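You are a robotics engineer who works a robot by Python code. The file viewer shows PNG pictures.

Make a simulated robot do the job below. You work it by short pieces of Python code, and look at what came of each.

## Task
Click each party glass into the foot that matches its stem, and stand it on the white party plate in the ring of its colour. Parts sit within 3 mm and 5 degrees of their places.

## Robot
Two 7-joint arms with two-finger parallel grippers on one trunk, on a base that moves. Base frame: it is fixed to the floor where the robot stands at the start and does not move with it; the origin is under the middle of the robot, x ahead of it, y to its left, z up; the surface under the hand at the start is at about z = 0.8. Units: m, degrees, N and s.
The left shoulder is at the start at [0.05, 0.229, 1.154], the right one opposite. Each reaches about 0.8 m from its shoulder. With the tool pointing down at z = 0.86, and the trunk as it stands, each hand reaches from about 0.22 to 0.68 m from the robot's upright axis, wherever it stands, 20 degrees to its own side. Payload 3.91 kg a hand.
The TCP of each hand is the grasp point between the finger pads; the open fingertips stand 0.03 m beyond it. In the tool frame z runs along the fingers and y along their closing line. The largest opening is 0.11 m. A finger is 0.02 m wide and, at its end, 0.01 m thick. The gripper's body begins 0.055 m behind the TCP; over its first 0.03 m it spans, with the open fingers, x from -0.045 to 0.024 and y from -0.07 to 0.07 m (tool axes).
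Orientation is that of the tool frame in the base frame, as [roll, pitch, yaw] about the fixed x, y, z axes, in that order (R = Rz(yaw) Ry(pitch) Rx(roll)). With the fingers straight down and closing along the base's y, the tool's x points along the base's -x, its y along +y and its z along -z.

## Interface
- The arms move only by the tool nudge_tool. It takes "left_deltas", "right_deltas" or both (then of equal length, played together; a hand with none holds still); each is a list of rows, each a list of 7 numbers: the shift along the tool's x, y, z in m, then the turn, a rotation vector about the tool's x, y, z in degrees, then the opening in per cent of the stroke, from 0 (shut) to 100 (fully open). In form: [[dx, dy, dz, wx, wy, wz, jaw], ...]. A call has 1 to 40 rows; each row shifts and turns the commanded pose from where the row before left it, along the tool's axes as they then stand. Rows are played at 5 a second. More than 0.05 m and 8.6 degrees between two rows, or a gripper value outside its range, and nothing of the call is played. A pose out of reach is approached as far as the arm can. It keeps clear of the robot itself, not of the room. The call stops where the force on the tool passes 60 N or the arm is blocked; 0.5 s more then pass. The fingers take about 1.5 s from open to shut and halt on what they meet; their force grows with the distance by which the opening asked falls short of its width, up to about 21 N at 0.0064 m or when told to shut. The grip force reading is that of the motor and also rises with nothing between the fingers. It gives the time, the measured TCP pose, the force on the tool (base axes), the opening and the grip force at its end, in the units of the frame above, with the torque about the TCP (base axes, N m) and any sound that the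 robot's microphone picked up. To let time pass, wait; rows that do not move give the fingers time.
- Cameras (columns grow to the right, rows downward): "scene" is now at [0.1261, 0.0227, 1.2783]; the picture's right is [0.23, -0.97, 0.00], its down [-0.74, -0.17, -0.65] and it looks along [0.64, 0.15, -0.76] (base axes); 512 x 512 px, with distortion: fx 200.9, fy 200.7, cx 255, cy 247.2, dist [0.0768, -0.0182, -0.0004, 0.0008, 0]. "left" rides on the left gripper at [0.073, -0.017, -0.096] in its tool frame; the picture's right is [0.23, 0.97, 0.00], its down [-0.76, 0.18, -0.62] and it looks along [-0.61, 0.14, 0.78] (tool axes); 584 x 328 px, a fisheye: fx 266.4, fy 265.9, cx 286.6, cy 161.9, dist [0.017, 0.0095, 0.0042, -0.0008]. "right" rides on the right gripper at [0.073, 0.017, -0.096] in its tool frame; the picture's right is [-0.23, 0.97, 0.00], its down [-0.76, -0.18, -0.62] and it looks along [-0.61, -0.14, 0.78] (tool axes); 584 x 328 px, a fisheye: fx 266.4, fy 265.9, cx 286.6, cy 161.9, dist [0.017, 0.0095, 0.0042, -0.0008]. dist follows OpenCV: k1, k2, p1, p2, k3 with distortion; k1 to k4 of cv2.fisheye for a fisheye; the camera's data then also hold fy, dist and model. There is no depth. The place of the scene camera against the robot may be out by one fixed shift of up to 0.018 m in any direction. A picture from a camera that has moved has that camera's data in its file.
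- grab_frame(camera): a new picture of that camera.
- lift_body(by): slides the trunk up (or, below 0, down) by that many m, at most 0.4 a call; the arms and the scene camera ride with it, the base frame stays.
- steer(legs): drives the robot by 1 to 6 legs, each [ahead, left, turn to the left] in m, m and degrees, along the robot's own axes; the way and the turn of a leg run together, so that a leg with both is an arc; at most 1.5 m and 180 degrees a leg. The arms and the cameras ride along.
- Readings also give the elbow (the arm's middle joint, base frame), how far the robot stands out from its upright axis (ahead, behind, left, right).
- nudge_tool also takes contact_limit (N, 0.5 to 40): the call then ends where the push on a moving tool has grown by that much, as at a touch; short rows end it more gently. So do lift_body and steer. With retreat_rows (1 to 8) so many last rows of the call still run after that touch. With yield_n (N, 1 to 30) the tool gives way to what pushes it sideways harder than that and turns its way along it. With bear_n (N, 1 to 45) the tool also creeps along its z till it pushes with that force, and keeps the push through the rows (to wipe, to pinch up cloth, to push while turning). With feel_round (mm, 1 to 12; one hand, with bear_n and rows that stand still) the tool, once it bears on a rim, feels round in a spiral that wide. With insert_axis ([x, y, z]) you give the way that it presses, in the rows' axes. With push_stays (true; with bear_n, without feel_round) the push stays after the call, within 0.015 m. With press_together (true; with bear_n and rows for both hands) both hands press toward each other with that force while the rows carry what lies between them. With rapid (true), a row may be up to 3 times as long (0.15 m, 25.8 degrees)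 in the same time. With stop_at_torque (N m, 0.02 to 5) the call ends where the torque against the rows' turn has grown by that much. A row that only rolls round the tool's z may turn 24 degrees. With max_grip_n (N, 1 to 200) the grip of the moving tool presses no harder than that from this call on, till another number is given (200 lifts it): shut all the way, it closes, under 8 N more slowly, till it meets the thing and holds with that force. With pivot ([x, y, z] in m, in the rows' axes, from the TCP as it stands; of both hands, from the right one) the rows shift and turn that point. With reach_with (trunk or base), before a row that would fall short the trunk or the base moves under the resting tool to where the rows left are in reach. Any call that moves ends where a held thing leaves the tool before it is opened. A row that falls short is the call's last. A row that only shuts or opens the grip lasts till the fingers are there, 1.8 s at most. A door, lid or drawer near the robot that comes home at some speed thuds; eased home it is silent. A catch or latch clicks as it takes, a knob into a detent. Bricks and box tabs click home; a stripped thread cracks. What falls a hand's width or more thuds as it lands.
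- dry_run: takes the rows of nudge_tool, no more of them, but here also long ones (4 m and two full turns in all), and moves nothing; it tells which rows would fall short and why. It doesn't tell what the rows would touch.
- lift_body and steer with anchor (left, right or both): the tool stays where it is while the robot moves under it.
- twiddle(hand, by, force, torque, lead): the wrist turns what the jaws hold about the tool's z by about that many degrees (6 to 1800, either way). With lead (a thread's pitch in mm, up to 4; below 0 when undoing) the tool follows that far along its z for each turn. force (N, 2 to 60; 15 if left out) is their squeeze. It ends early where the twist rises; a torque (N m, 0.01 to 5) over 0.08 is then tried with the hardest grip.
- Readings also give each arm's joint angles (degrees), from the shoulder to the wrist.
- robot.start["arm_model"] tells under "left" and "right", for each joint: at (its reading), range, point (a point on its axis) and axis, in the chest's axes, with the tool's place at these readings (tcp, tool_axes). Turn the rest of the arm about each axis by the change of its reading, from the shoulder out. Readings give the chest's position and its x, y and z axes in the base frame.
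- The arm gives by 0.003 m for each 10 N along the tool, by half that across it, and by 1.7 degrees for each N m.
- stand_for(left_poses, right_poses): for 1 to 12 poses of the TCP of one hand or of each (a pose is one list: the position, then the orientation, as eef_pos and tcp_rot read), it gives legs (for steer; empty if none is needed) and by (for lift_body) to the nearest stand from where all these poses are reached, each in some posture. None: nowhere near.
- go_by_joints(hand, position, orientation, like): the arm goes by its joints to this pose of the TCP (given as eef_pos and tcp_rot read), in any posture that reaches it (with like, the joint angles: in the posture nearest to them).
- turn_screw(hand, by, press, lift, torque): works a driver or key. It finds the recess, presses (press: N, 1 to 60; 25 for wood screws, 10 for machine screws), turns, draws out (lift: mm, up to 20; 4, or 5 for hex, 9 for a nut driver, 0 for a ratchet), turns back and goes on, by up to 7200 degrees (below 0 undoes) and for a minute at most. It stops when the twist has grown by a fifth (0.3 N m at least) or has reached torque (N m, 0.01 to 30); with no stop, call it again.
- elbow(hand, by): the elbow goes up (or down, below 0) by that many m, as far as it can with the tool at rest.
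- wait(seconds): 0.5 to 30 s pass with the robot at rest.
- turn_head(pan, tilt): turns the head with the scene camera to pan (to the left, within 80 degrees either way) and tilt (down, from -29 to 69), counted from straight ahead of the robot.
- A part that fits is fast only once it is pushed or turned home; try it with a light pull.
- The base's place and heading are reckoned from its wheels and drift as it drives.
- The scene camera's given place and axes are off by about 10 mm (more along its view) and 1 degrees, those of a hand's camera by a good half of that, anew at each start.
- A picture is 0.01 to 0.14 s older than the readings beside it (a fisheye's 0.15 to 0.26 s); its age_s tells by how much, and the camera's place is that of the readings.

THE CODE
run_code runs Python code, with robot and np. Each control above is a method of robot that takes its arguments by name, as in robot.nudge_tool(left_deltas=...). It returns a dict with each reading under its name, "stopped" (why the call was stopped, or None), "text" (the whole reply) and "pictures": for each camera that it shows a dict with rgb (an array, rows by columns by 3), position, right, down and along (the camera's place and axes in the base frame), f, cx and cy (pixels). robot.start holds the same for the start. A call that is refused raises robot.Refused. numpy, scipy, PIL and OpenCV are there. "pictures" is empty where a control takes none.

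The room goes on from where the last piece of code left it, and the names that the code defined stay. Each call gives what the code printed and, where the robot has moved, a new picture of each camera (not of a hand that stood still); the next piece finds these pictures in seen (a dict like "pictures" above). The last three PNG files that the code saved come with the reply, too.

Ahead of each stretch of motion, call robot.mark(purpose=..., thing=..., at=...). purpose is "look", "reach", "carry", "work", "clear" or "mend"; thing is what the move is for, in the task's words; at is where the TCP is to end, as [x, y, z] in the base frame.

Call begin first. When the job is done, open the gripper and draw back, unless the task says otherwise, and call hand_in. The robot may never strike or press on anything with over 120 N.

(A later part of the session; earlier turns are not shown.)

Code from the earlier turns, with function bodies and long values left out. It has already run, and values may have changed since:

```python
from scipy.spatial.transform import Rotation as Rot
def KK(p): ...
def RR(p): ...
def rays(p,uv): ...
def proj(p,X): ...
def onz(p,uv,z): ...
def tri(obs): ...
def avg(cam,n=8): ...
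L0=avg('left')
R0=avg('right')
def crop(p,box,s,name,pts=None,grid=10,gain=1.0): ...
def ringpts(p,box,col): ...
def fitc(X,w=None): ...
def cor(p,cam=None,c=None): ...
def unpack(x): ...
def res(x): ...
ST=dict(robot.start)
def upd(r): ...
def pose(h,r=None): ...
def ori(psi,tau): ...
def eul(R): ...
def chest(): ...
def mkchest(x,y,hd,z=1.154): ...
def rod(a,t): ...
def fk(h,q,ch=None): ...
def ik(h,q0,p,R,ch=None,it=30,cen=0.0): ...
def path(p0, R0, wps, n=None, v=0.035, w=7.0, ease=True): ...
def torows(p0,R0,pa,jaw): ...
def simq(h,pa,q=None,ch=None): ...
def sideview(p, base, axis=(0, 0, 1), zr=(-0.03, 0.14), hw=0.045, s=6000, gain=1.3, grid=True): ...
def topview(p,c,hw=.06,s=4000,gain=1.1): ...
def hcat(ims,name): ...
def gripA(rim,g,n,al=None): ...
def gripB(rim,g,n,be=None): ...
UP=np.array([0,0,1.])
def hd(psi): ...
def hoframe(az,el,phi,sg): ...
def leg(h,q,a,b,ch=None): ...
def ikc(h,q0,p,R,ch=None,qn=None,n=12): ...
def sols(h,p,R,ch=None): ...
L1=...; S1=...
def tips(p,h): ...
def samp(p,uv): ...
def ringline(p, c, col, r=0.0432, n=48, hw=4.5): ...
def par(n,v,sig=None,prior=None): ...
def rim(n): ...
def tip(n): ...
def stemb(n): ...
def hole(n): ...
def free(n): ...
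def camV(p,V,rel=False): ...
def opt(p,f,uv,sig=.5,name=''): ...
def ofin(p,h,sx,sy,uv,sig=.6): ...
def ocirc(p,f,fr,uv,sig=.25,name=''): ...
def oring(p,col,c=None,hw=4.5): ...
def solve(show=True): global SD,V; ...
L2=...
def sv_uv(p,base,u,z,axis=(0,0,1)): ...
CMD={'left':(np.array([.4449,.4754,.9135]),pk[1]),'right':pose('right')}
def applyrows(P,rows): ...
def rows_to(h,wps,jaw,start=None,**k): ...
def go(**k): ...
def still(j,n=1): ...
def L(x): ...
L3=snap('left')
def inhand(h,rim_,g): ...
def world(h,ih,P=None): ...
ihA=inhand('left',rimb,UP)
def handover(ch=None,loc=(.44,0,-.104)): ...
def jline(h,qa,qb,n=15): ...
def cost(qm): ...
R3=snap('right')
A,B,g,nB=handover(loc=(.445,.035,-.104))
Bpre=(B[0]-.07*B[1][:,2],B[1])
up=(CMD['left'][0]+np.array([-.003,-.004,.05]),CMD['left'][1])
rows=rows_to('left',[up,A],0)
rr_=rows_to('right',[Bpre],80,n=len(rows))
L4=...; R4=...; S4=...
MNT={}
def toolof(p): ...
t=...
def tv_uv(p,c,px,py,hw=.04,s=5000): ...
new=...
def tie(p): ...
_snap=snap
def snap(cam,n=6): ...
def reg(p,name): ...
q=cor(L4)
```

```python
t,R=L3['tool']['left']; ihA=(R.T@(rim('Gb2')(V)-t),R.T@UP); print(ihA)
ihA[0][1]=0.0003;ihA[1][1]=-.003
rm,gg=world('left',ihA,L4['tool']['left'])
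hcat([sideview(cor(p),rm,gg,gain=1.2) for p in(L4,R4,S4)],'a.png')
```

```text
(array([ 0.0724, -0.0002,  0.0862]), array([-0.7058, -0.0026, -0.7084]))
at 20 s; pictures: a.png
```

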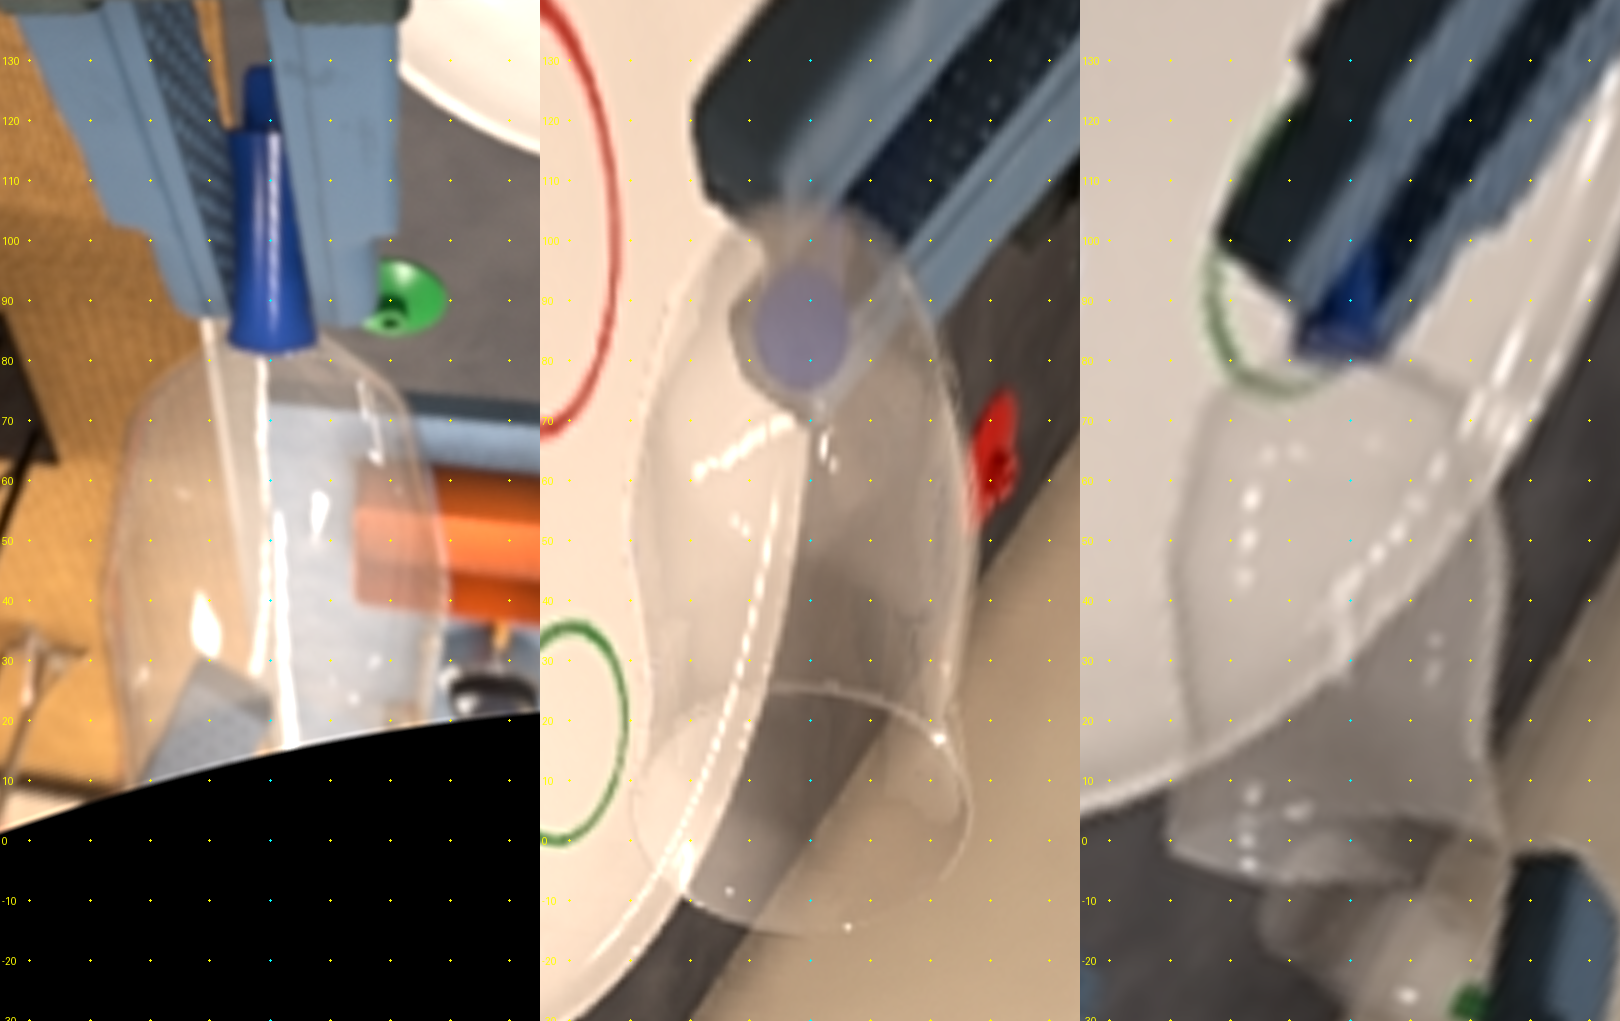

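```python
BE=20
def latdir(p,base,a):
    e=np.cross(base-p['position'],a);return e/np.linalg.norm(e)
rm2=rm-.0013*latdir(cor(R4),rm,gg)
n_=nB-(nB@gg)*gg;n_/=np.linalg.norm(n_)
B=gripB(rm2,gg/np.linalg.norm(gg),n_)
print(CMD['right'][0]-R4['tool']['right'][0])
rows=rows_to('right',[B],72,v=.02)+still(0,1)
t=robot.dry_run(right_deltas=rows)['text'];print(t)
if 'every' in t:
    robot.mark(purpose='reach',thing='blue party glass',at=L(B[0]))
    go(right_deltas=rows)
    L5=snap('left');S5=snap('scene');R5=snap('right')
    hcat([sideview(cor(p),rm2,gg,gain=1.2) for p in(L5,R5,S5)],'a.png')
```

```text
[-0.0007 -0.0008  0.0006]
every row is in reach
stopped: None
clock: 22.9
left_eef_pos: [0.4407, 0.0936, 1.0233]
left_tcp_rot: [-179.8, -79.9, -85.4]
left_wrist_force: [0.7, -0.2, 0.8]
left_ft_torque: [-0.07, 0.01, 0.01]
left_gripper_width: 0.0125
left_grasp_force: 21.1
left_joint angles: [53.3, 57.3, -62.0, 108.0, 143.1, -41.3, 104.8]
left_elbow: [0.203, 0.4829, 1.0523]
right_eef_pos: [0.4461, 0.0118, 1.0654]
right_tcp_rot: [123.2, 11.4, 168.4]
right_wrist_force: [0.6, 1.1, -0.4]
right_ft_torque: [-0.05, -0.01, 0.01]
right_gripper_width: 0.0531
right_grasp_force: 20.0
right_joint angles: [88.2, 42.2, -85.5, 116.1, 86.1, -36.0, 81.3]
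right_elbow: [0.2943, -0.4232, 1.1499]
right joints allow a turn about the tool's z of: [90.0, -250.0]
robot x, y, heading: [-0.0004, 0.0005, -0.0]
stands out: [0.493, 0.295, 0.551, 0.483]
chest position: [0.0008, 0.0002, 1.1542]
right meas-cmd [-0.0017  0.0001  0.0006] [-0.1577  0.0339  0.2758]
at 23 s; pictures: scene, right, a.png
```

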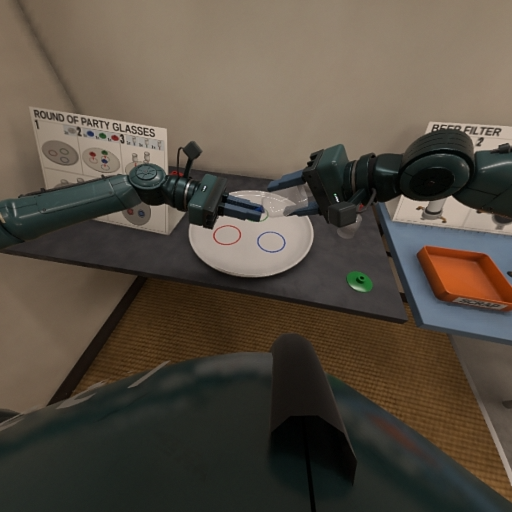

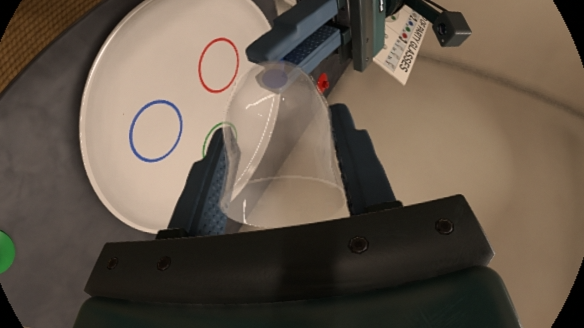

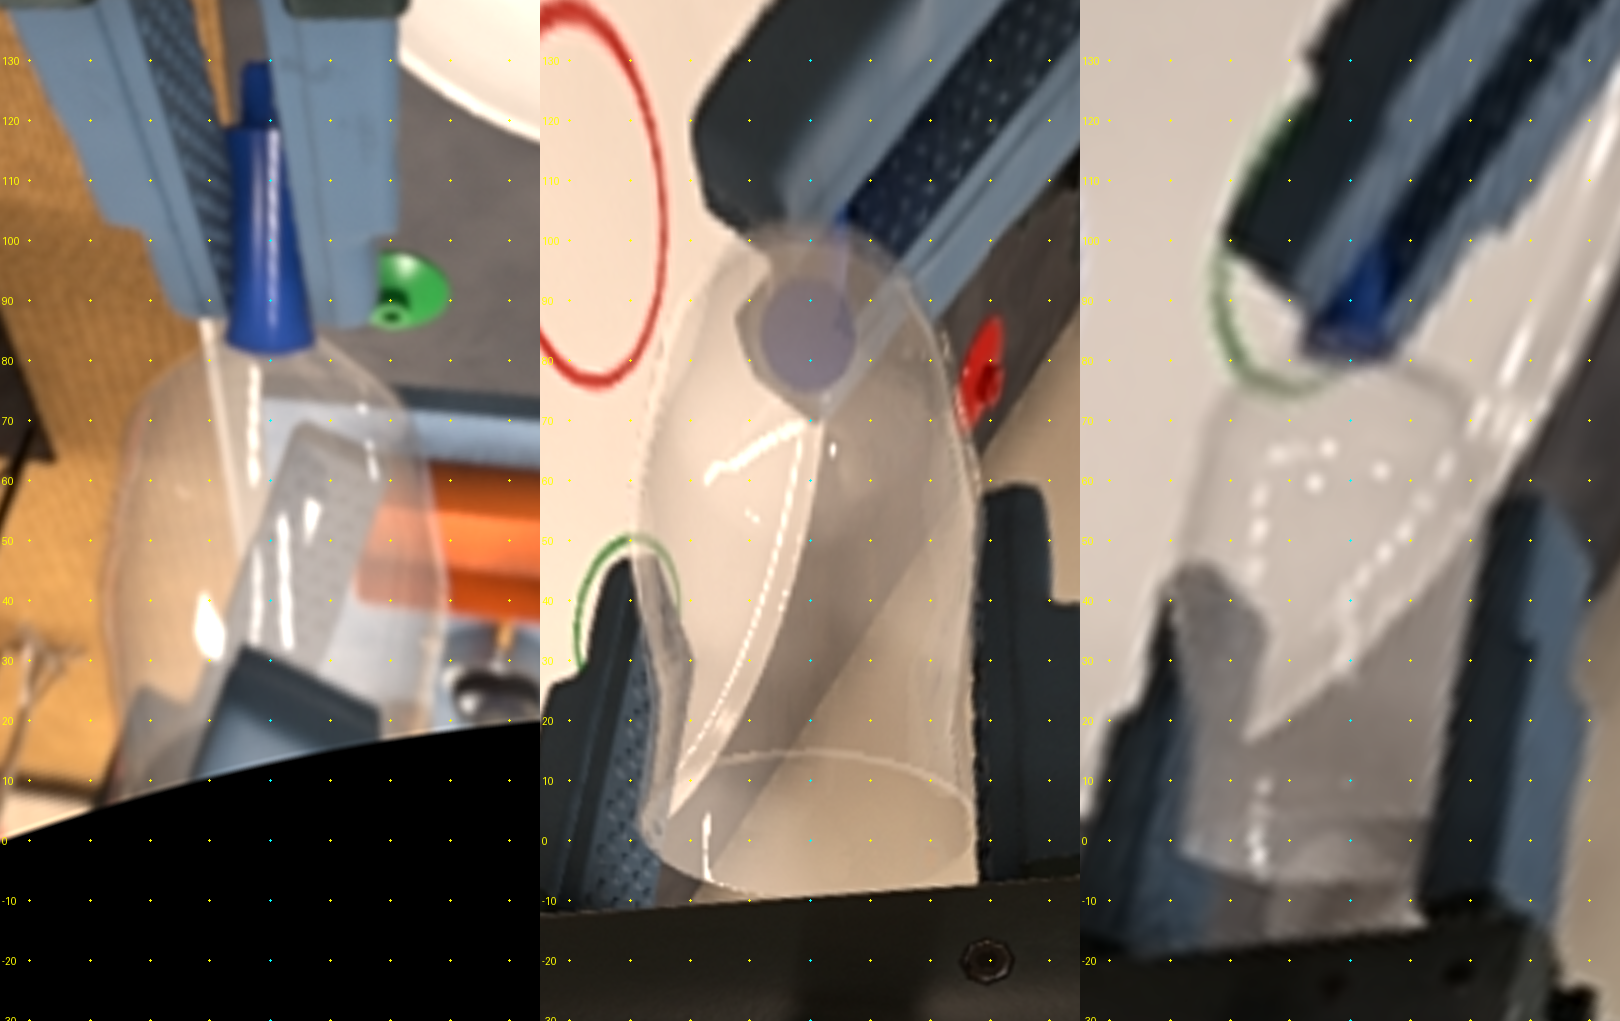

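```python
t,R=R5['tool']['right']; ihB=(R.T@(rm2-t),R.T@gg); print(ihB,np.degrees(np.arctan2(ihB[1][0],ihB[1][2])))
ihB[0][1]=0;ihB[1][1]=0
def pad(a,b):
    n=max(len(a),len(b)); return a+still(a[-1][6],n-len(a)),b+still(b[-1][6],n-len(b))
back=(CMD['left'][0]-.05*CMD['left'][1][:,2],CMD['left'][1])
wait_=(np.array([.42,.28,1.075]),ori(-25,50))
rl=still(40,2)+rows_to('left',[back,wait_],40)
tgt=(np.array([.615,-.125,1.075]),ori(10,20))
rr_=still(0,5)+rows_to('right',[tgt],0,n=len(rl)-5)
t=robot.dry_run(left_deltas=rl,right_deltas=rr_)['text'];print(t,len(rl))
if 'every' in t:
    robot.mark(purpose='carry',thing='blue party glass',at=[.855,-.189,.93])
    go(left_deltas=rl,right_deltas=rr_)
    L6=snap('left');S6=snap('scene');R6=snap('right')
    rm,gg=world('right',ihB,R6['tool']['right'])
    hcat([sideview(cor(p),rm,gg,gain=1.2) for p in(L6,R6,S6)],'a.png')
```

```text
(array([-0.0083,  0.    , -0.0209]), array([0.3389, 0.0019, 0.9408])) 19.8080753105424
every row is in reach 28
stopped: None
clock: 29.3
left_eef_pos: [0.4205, 0.2777, 1.0758]
left_tcp_rot: [179.4, 49.9, 154.2]
left_wrist_force: [0.1, 0.2, 0.0]
left_ft_torque: [0.01, -0.01, 0.01]
left_gripper_width: 0.0444
left_grasp_force: 0.0
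left_joint angles: [60.8, 90.8, -50.7, 136.0, 76.9, -50.7, 26.8]
left_elbow: [0.0669, 0.5401, 1.158]
right_eef_pos: [0.6145, -0.1262, 1.0748]
right_tcp_rot: [180.0, 20.1, -170.1]
right_wrist_force: [0.4, -0.3, -0.3]
right_ft_torque: [-0.04, 0.03, -0.04]
right_gripper_width: 0.053
right_grasp_force: 19.9
right_joint angles: [105.1, 24.5, -96.8, 71.4, 91.1, -77.9, 37.4]
right_elbow: [0.3294, -0.3387, 1.2286]
left joints allow a turn about the tool's z of: [200.0, -140.0]
right joints allow a turn about the tool's z of: [130.0, -200.0]
robot x, y, heading: [-0.0004, 0.0005, -0.0]
stands out: [0.64, 0.295, 0.602, 0.406]
chest position: [0.0008, 0.0002, 1.1543]
left meas-cmd [ 0.0005 -0.0023  0.0008] [ 0.3916 -0.0753 -0.3407]
right meas-cmd [-0.0005 -0.0012 -0.0002] [ 0.0173 -0.0985 -0.1   ]
at 29 s; pictures: scene, right, left, a.png
```

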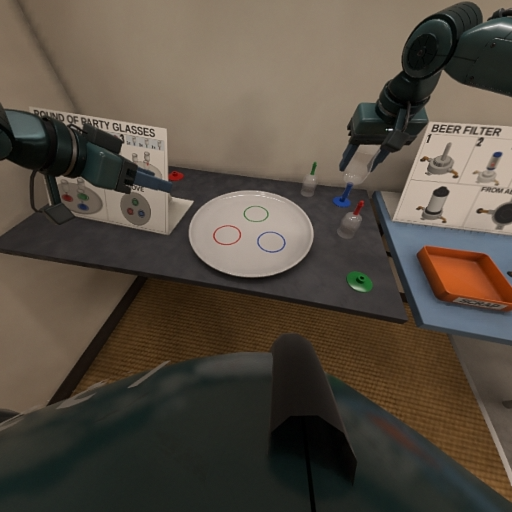

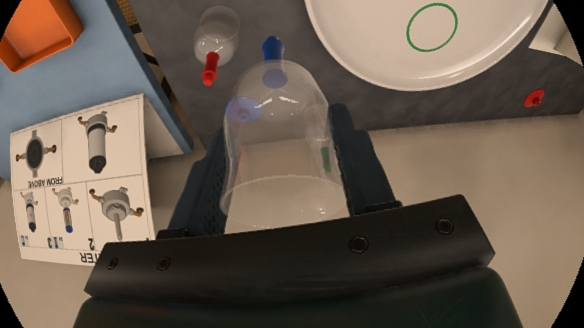

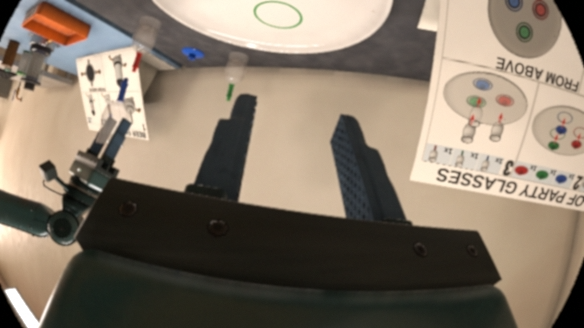

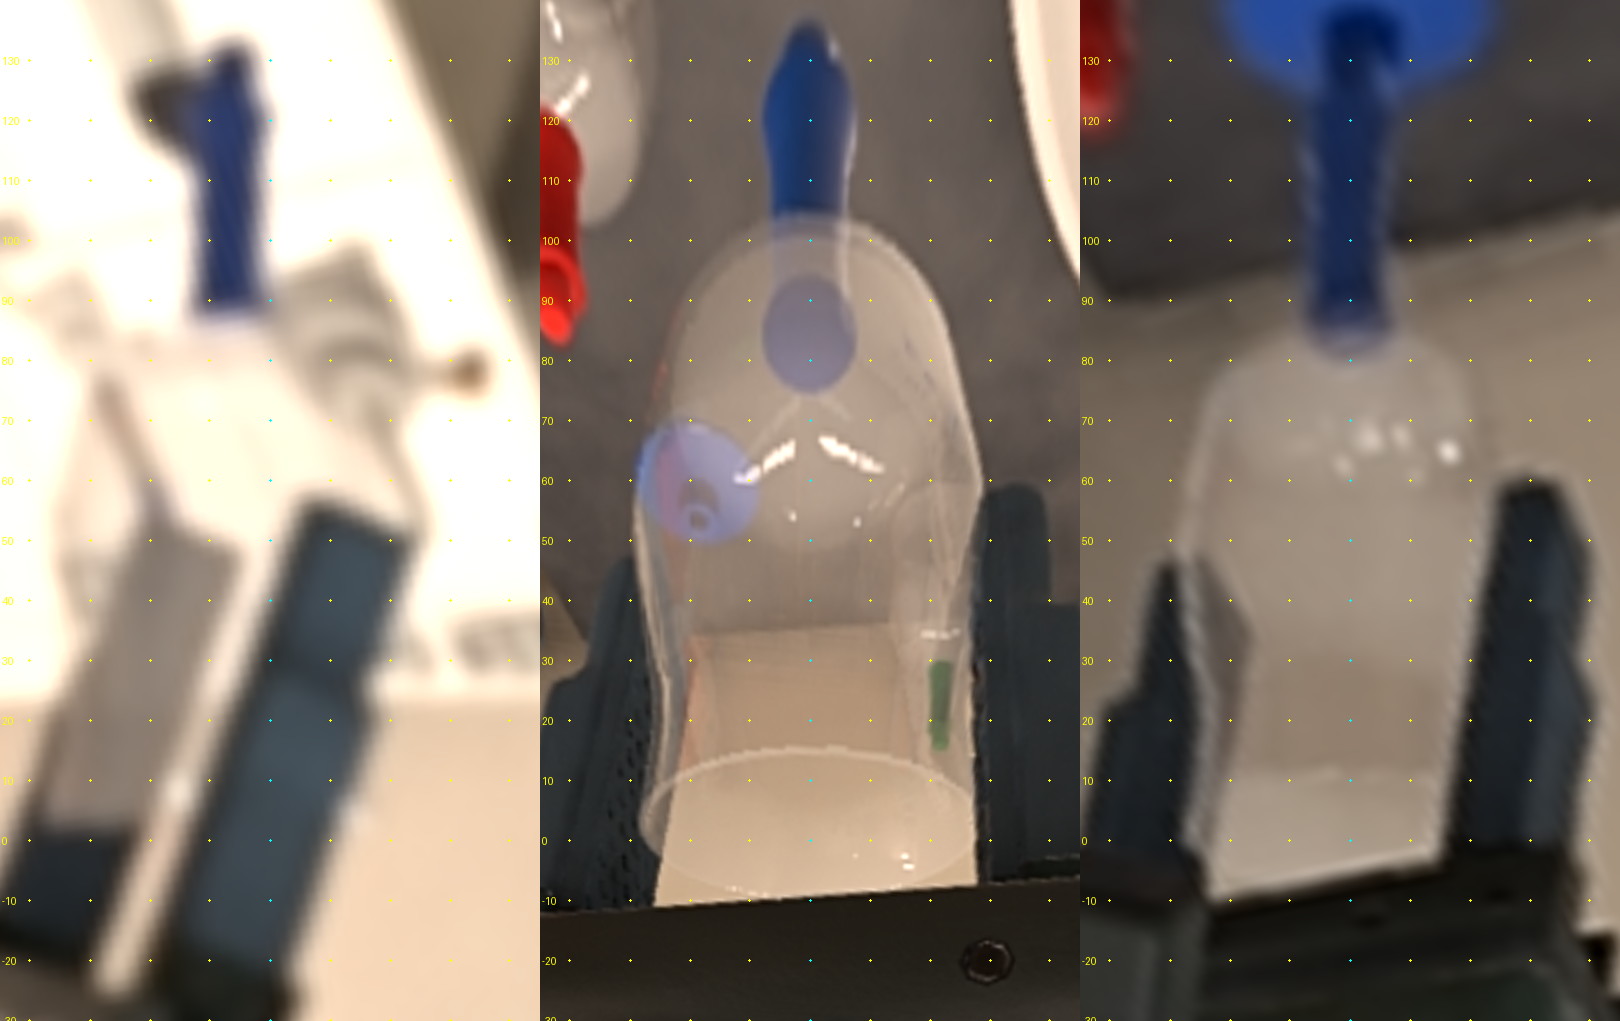

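```python
reg(R6,'R6');oring(R6,'g')
hcat([topview(cor(p),hole(n)(V),hw=.04,s=5000) for p,n in((R6,'Fb'),(R6,'Fr'))]+[topview(cor(R6),tip('Gr')(V),hw=.04,s=5000),topview(cor(R6),rim('Gr')(V),hw=.04,s=5000)],'b.png')
def drive(legs,**k):
    c0=chest(); b0=np.array(ST['robot x, y, heading'])
    r=upd(robot.steer(legs=legs,**k)); print(r['stopped'],r['text'])
    b1=np.array(ST['robot x, y, heading']); M=rod(UP,np.radians(b1[2]-b0[2]))
    for h in CMD:
        p,R=CMD[h]; CMD[h]=(M@(p-np.r_[b0[:2],0])+np.r_[b1[:2],0],M@R); print(h,pose(h)[0]-CMD[h][0])
    return r
robot.mark(purpose='carry',thing='blue party glass',at=[.855,-.189,.93])
drive([[.175,-.06,0]])
L7=snap('left');S7=snap('scene');R7=snap('right')
hcat([topview(cor(p),hole('Fb')(V),hw=.04,s=5000) for p in(R7,S7)],'a.png')
```

```text
ring g 26
None clock: 31.1
left_eef_pos: [0.5962, 0.2186, 1.0749]
left_tcp_rot: [179.5, 49.9, 154.2]
left_wrist_force: [0.8, -0.5, -0.3]
left_ft_torque: [0.0, -0.01, -0.01]
left_gripper_width: 0.0444
left_grasp_force: 0.1
left_joint angles: [60.9, 90.8, -50.7, 135.9, 77.0, -50.7, 26.8]
left_elbow: [0.2443, 0.4797, 1.1588]
right_eef_pos: [0.7885, -0.1868, 1.0735]
right_tcp_rot: [179.9, 20.0, -170.3]
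right_wrist_force: [-1.2, 0.0, 0.3]
right_ft_torque: [-0.02, -0.01, -0.02]
right_gripper_width: 0.053
right_grasp_force: 20.3
right_joint angles: [105.1, 24.5, -96.7, 71.4, 91.1, -77.9, 37.5]
right_elbow: [0.5036, -0.4012, 1.2271]
trunk travel left (down, up): [-0.374, 0.129]
robot x, y, heading: [0.1764, -0.059, -0.2]
stands out: [0.64, 0.295, 0.602, 0.406]
chest position: [0.175, -0.0591, 1.1543]
chest axes: [[1.0, -0.0048, -0.0005], [0.0048, 1.0, 0.0001], [0.0005, -0.0001, 1.0]]
head pan, tilt: [13.2, 49.2]
left [-0.0016 -0.0004 -0.0001]
right [-0.0029 -0.0002 -0.0015]
at 31 s; pictures: scene, right, left, b.png, a.png
```

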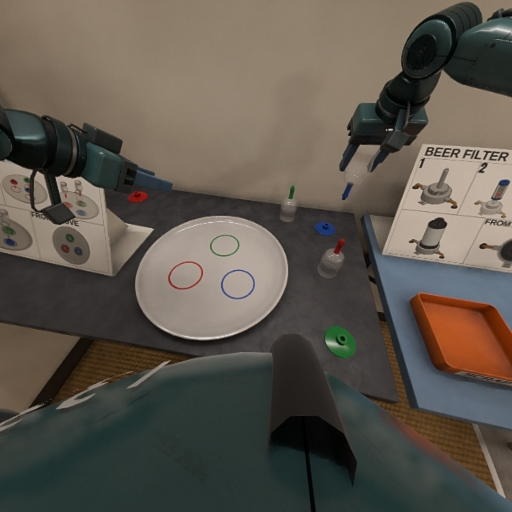

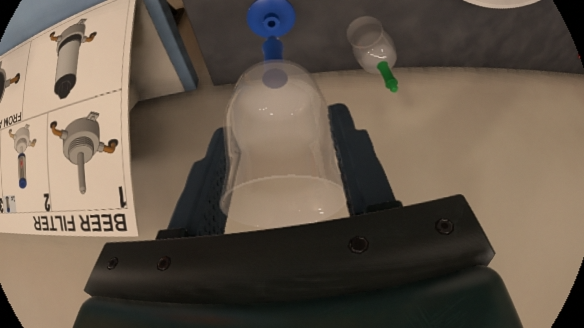

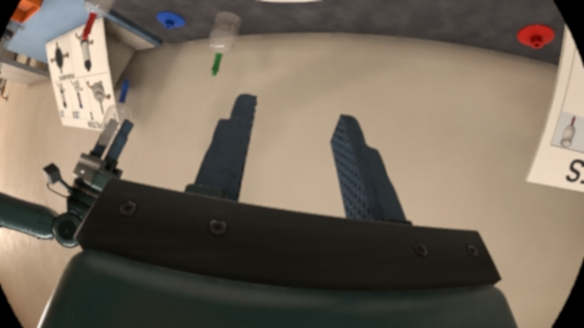

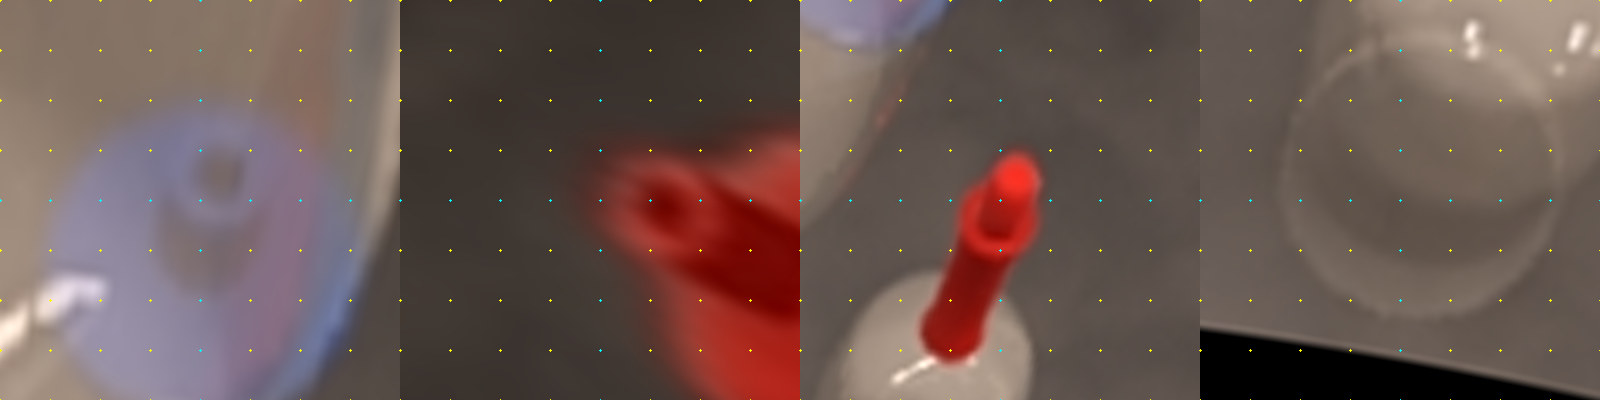

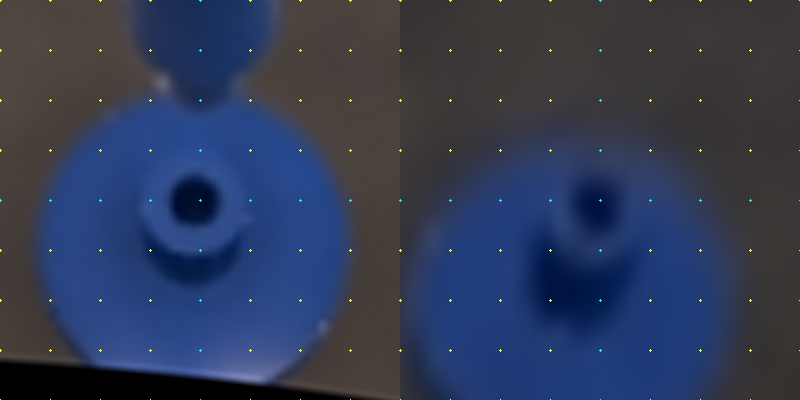

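```python
HG=.128
def placepose(tipw,psi,ih):
    be=np.degrees(np.arctan2(ih[1][0],ih[1][2]));R=ori(psi,be)
    return np.array(tipw)-R@(ih[0]+HG*ih[1]),R
H=np.array([.8553,-.188,.8198])
tgt=placepose(H+[0,0,.012],10,ihB)
mid=(tgt[0]+[-.008,0,.05],tgt[1])
rows=rows_to('right',[mid,tgt],0,v=.03)
t=robot.dry_run(right_deltas=rows+rows_to('right',[(tgt[0]-[0,0,.035],tgt[1])],0,start=tgt))['text'];print(t,tgt[0])
if 'every' in t:
    robot.mark(purpose='carry',thing='blue party glass',at=L(tgt[0]))
    go(right_deltas=rows+still(0,1))
    L8=snap('left');S8=snap('scene');R8=snap('right')
    hcat([crop(R8,(230,0,320,90),8,None,gain=1.6),topview(cor(R8),H,hw=.04,s=8000,gain=1.6)],'a.png')
    hcat([sideview(cor(p),H,zr=(-.04,.14),s=5000) for p in(L8,S8)],'b.png')
```

```text
every row is in reach [ 0.8546 -0.1881  0.9373]
stopped: None
clock: 33.2
left_eef_pos: [0.5964, 0.2185, 1.075]
left_tcp_rot: [179.5, 49.9, 154.2]
left_wrist_force: [0.1, 0.0, 0.4]
left_ft_torque: [-0.01, 0.0, 0.0]
left_gripper_width: 0.0444
left_grasp_force: 0.0
left_joint angles: [60.8, 90.8, -50.8, 136.0, 76.8, -50.5, 26.9]
left_elbow: [0.2462, 0.4811, 1.1571]
right_eef_pos: [0.8539, -0.1875, 0.9374]
right_tcp_rot: [179.9, 20.0, -170.3]
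right_wrist_force: [-0.5, -0.9, -0.5]
right_ft_torque: [0.0, 0.03, -0.01]
right_gripper_width: 0.053
right_grasp_force: 20.0
right_joint angles: [89.8, 14.2, -99.2, 48.3, 87.2, -64.7, 26.3]
right_elbow: [0.5301, -0.3468, 1.1484]
right joints allow a turn about the tool's z of: [140.0, -190.0]
robot x, y, heading: [0.1782, -0.0562, -0.5]
stands out: [0.703, 0.295, 0.602, 0.353]
chest position: [0.1755, -0.0604, 1.155]
right meas-cmd [-0.0007  0.0006  0.0001] [ 0.1255 -0.173  -0.266 ]
at 33 s; pictures: scene, right, a.png, b.png
```

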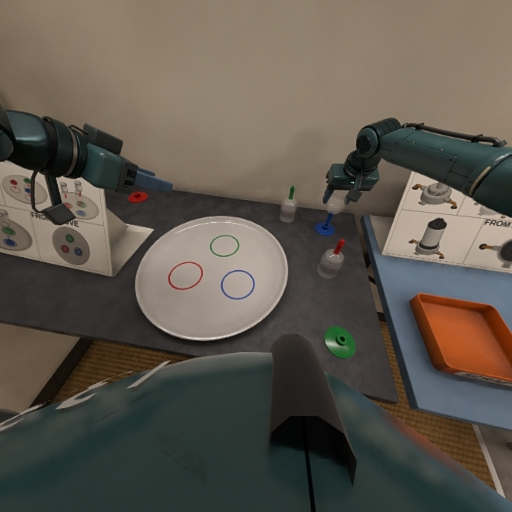

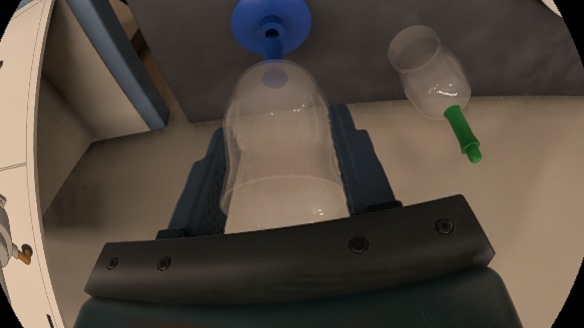

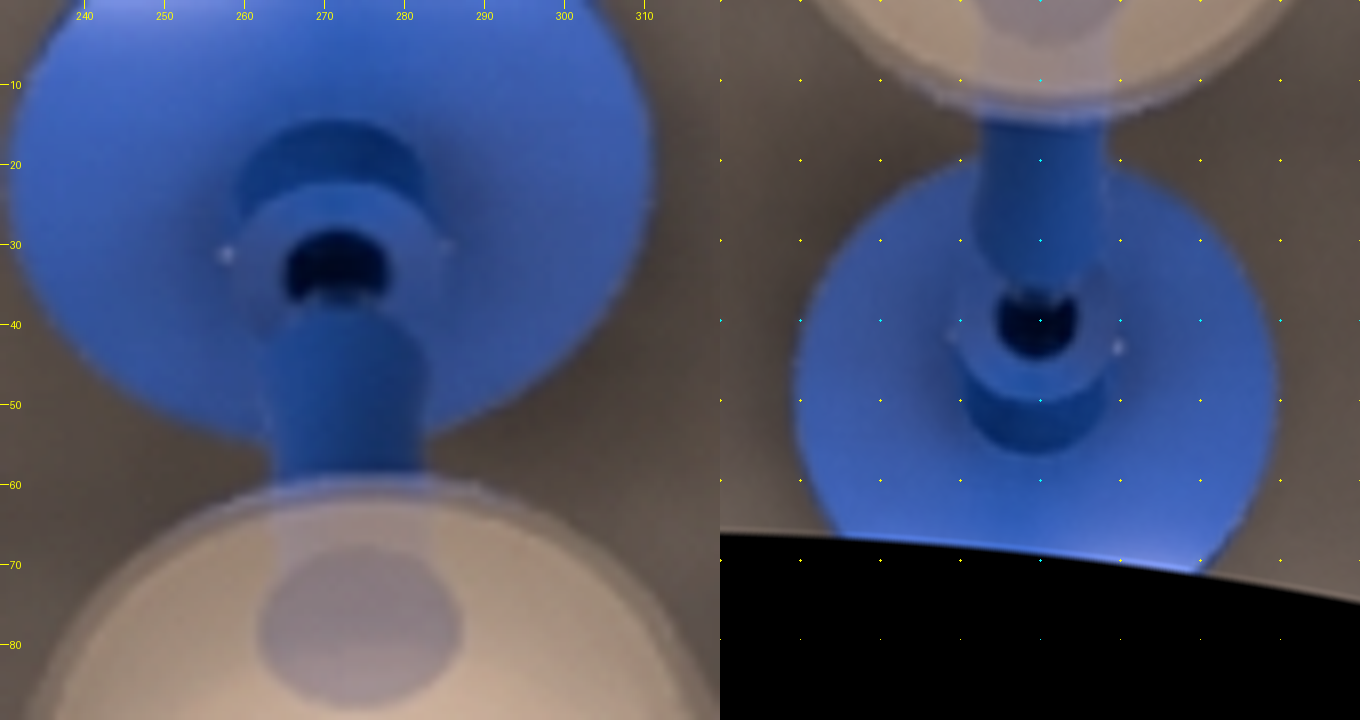

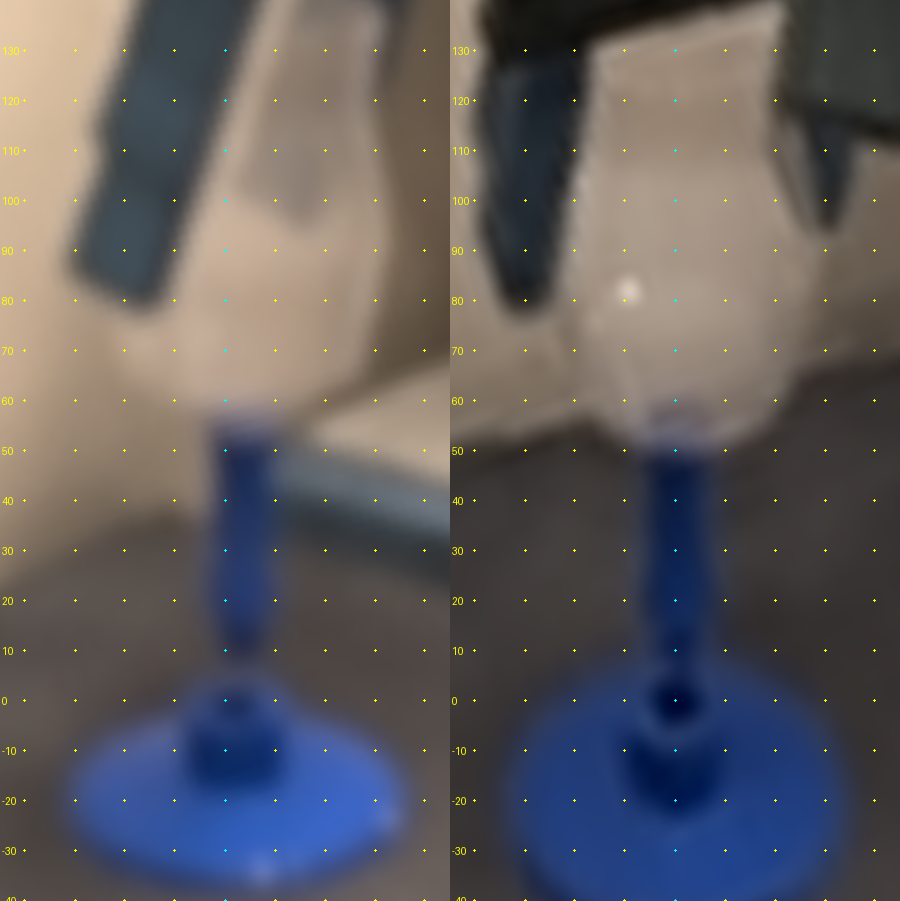

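```python
def wrows(h,ds,jaw):
    R=CMD[h][1]; return [L(R.T@np.array(d,float))+[0,0,0,jaw] for d in ds]
robot.mark(purpose='work',thing='blue party glass into the blue foot',at=[.8553,-.188,.914])
rows=wrows('right',[[.0005,0,-.004],[.0003,0,-.004],[0,0,-.003]]+[[0,0,-.0015]]*12,0)
r=go(right_deltas=rows,contact_limit=16)
L9=snap('left');S9=snap('scene');R9=snap('right')
hcat([crop(R9,(230,0,320,90),8,None,gain=1.6)]+[sideview(cor(p),H,zr=(-.04,.14),s=5000) for p in(L9,S9)],'b.png')
```

```text
stopped: None
clock: 36.4
left_eef_pos: [0.5956, 0.2182, 1.0748]
left_tcp_rot: [179.6, 50.0, 154.2]
left_wrist_force: [-0.3, 0.3, 0.0]
left_ft_torque: [0.01, -0.01, 0.04]
left_gripper_width: 0.0444
left_grasp_force: 0.0
left_joint angles: [60.7, 90.8, -50.8, 136.0, 76.8, -50.5, 26.9]
left_elbow: [0.2438, 0.4796, 1.1628]
right_eef_pos: [0.854, -0.1873, 0.9165]
right_tcp_rot: [-180.0, 20.1, -170.3]
right_wrist_force: [-0.4, -0.4, 11.9]
right_ft_torque: [-0.13, 0.2, 0.0]
right_gripper_width: 0.053
right_grasp_force: 20.1
right_joint angles: [87.3, 13.3, -99.0, 46.4, 86.1, -62.9, 25.7]
right_elbow: [0.5279, -0.3427, 1.1356]
right joints allow a turn about the tool's z of: [140.0, -190.0]
robot x, y, heading: [0.1781, -0.0562, -0.5]
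stands out: [0.704, 0.295, 0.602, 0.348]
chest position: [0.1735, -0.0594, 1.1556]
heard: snap
right meas-cmd [-0.0014  0.0008  0.0082] [ 0.0499 -0.2876 -0.3   ]
at 36 s; pictures: scene, right, b.png
```

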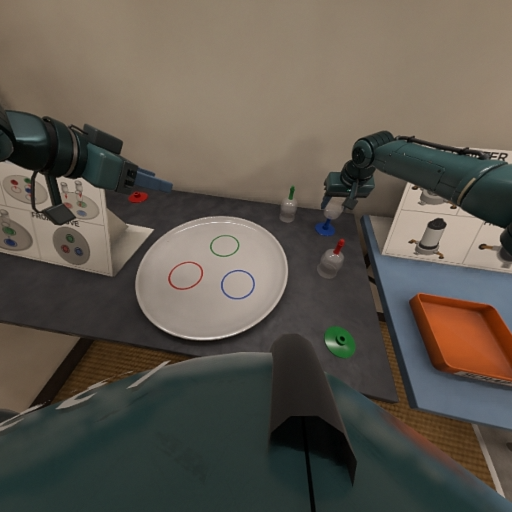

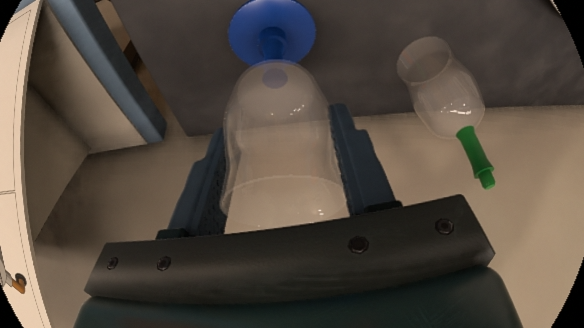

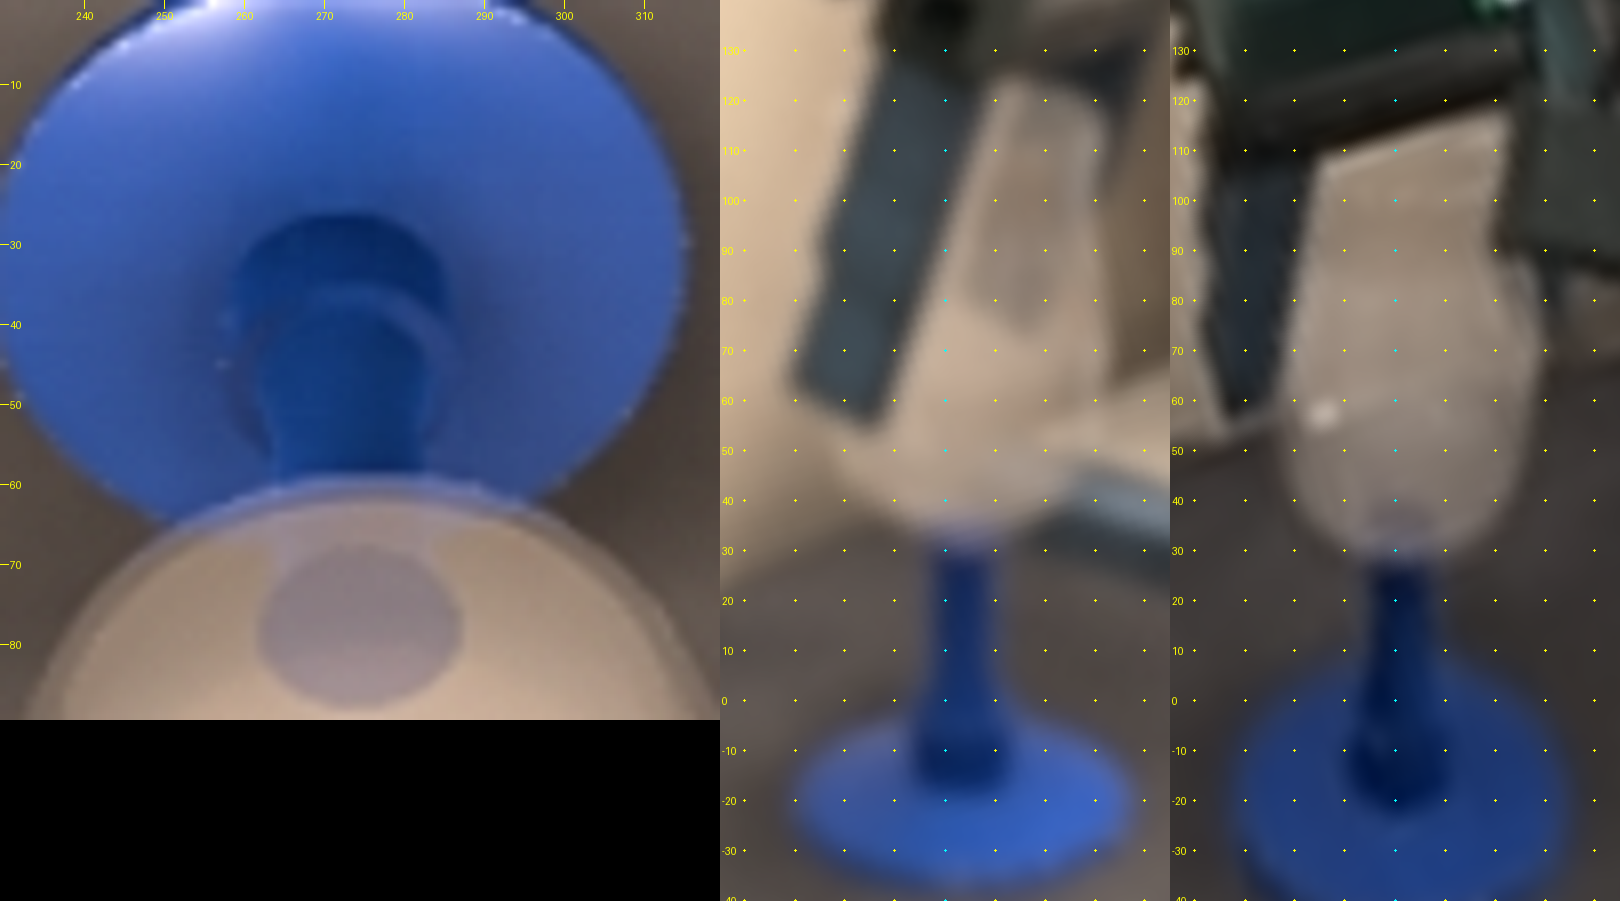

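```python
CMD['right']=(np.array([.8554,-.1881,.9083]),tgt[1])
robot.mark(purpose='work',thing='blue party glass, light pull on its foot',at=[.8553,-.188,.935])
r=go(right_deltas=wrows('right',[[0,0,.006],[0,0,.01],[0,0,.01]],0))
L10=snap('left');S10=snap('scene');R10=snap('right')
hcat([crop(R10,(230,0,320,90),8,None,gain=1.6)]+[sideview(cor(p),H,zr=(-.04,.14),s=5000) for p in(L10,S10)],'b.png')
```

```text
stopped: None
clock: 37.4
left_eef_pos: [0.5966, 0.2193, 1.0756]
left_tcp_rot: [179.5, 49.9, 154.2]
left_wrist_force: [-0.3, -0.3, 0.4]
left_ft_torque: [0.0, 0.01, -0.01]
left_gripper_width: 0.0444
left_grasp_force: 0.0
left_joint angles: [60.8, 90.8, -50.8, 136.0, 76.9, -50.5, 26.8]
left_elbow: [0.2439, 0.4788, 1.1631]
right_eef_pos: [0.853, -0.1888, 0.9344]
right_tcp_rot: [179.9, 20.0, -170.4]
right_wrist_force: [0.0, 0.4, -1.4]
right_ft_torque: [0.03, 0.0, -0.03]
right_gripper_width: 0.053
right_grasp_force: 20.0
right_joint angles: [89.0, 14.3, -98.0, 48.3, 86.0, -65.0, 26.3]
right_elbow: [0.5314, -0.3462, 1.1487]
right joints allow a turn about the tool's z of: [140.0, -190.0]
robot x, y, heading: [0.1782, -0.0562, -0.5]
stands out: [0.703, 0.295, 0.602, 0.353]
chest position: [0.1763, -0.059, 1.1547]
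right meas-cmd [-0.0024 -0.0007  0.0001] [ 0.1253 -0.1731 -0.366 ]
at 37 s; pictures: scene, right, b.png
```

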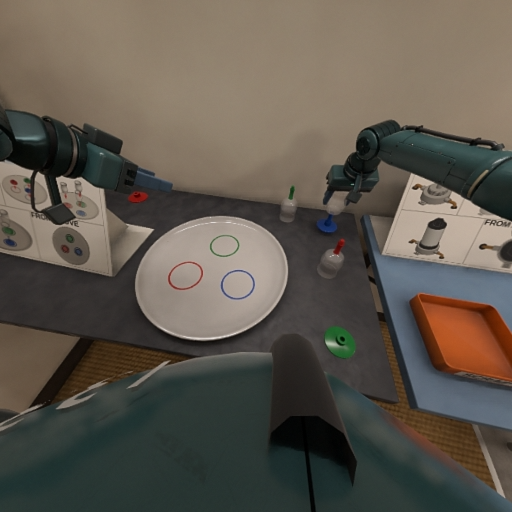

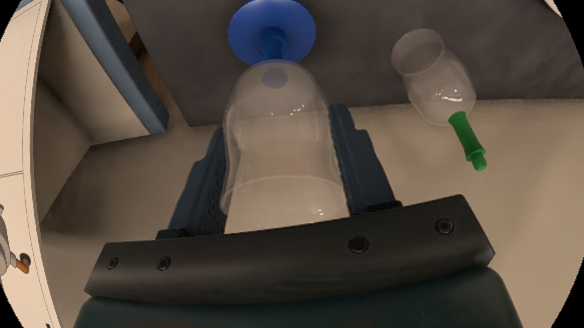

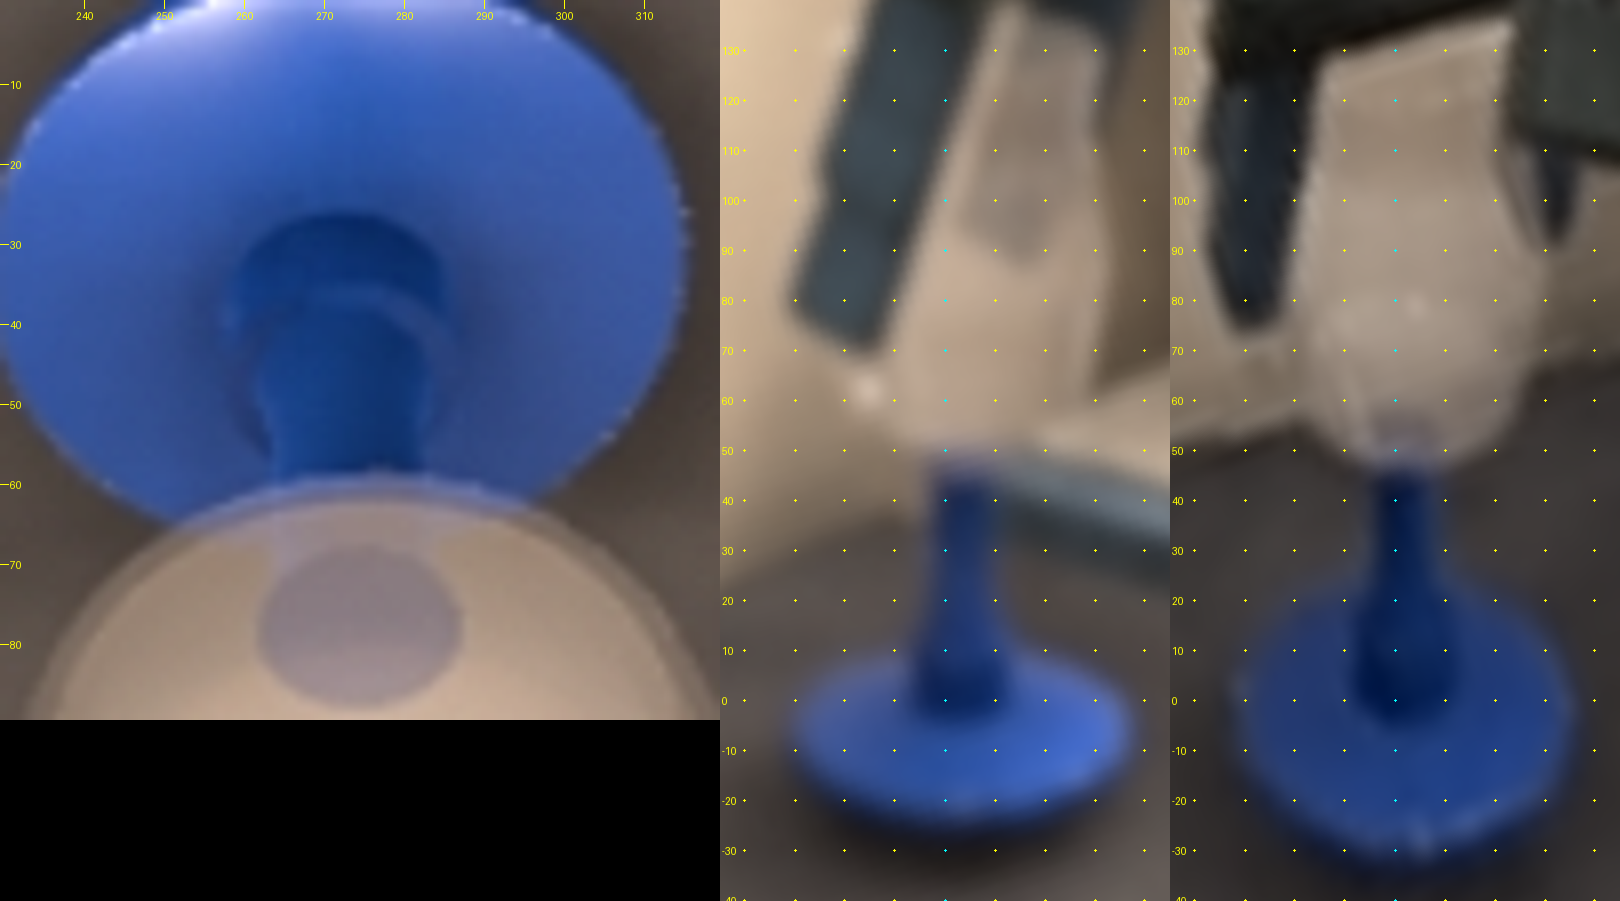

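```python
ZP=.8054; HT=.1355   # plate floor, height of the joined glass
def ringfit(p,col,c0,hw=4.5):
    c=np.r_[c0[:2],ZP]
    for k in range(2):
        uv=ringline(p,c,col,n=72,hw=hw); x,sd=fitc(onz(cor(p),uv,ZP)); c[:2]=x[:2]
    print('ring',col,p['cam'],len(uv),x,sd); return c
RING={c:ringfit(S10,c,V['R'+c]) for c in 'rgb'}
tgt=placepose(RING['b']+[0,0,HT-HG+.012],35,ihB)
w1=(np.array([.81,-.155,.985]),ori(14,19.8)); w2=(tgt[0]+[.03,-.025,.04],ori(32,19.8))
rows=rows_to('right',[w1,w2,tgt],0,v=.03)
t=robot.dry_run(right_deltas=rows)['text'];print(t,tgt[0])
if 'every' in t:
    robot.mark(purpose='carry',thing='blue party glass to the blue ring',at=L(tgt[0]-[0,0,.012]))
    go(right_deltas=rows+still(0,1))
    S11=snap('scene');R11=snap('right')
    hcat([topview(cor(R11),RING['b'],hw=.06,s=7000),topview(cor(S11),RING['b'],hw=.06,s=7000)],'a.png')
```

```text
ring r scene 72 [0.5638 0.1929 0.0436] 0.00018169373422269406
ring g scene 72 [0.6944 0.124  0.0436] 0.00020952040978334242
ring b scene 72 [0.5694 0.0452 0.0435] 0.00014020060776150293
every row is in reach [0.5688 0.0448 0.9304]
stopped: None
clock: 41.1
left_eef_pos: [0.5967, 0.2194, 1.0757]
left_tcp_rot: [179.4, 50.0, 154.3]
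left_wrist_force: [-0.5, -0.1, 0.1]
left_ft_torque: [-0.05, -0.04, 0.02]
left_gripper_width: 0.0444
left_grasp_force: 0.0
left_joint angles: [61.2, 90.7, -50.4, 135.8, 77.4, -51.1, 26.7]
left_elbow: [0.243, 0.4776, 1.1548]
right_eef_pos: [0.5688, 0.0447, 0.9297]
right_tcp_rot: [-179.8, 19.9, -145.0]
right_wrist_force: [0.5, -0.2, 0.0]
right_ft_torque: [0.02, 0.01, -0.02]
right_gripper_width: 0.053
right_grasp_force: 20.0
right_joint angles: [95.9, 2.5, -103.4, 101.3, 74.4, -67.8, 68.4]
right_elbow: [0.5328, -0.2838, 1.1789]
right joints allow a turn about the tool's z of: [150.0, -240.0]
robot x, y, heading: [0.1782, -0.0562, -0.5]
stands out: [0.46, 0.295, 0.602, 0.295]
chest position: [0.1755, -0.0587, 1.1513]
right meas-cmd [-0.     -0.0001 -0.0007] [-0.1014 -0.1832 -0.0679]
at 41 s; pictures: scene, right, a.png
```

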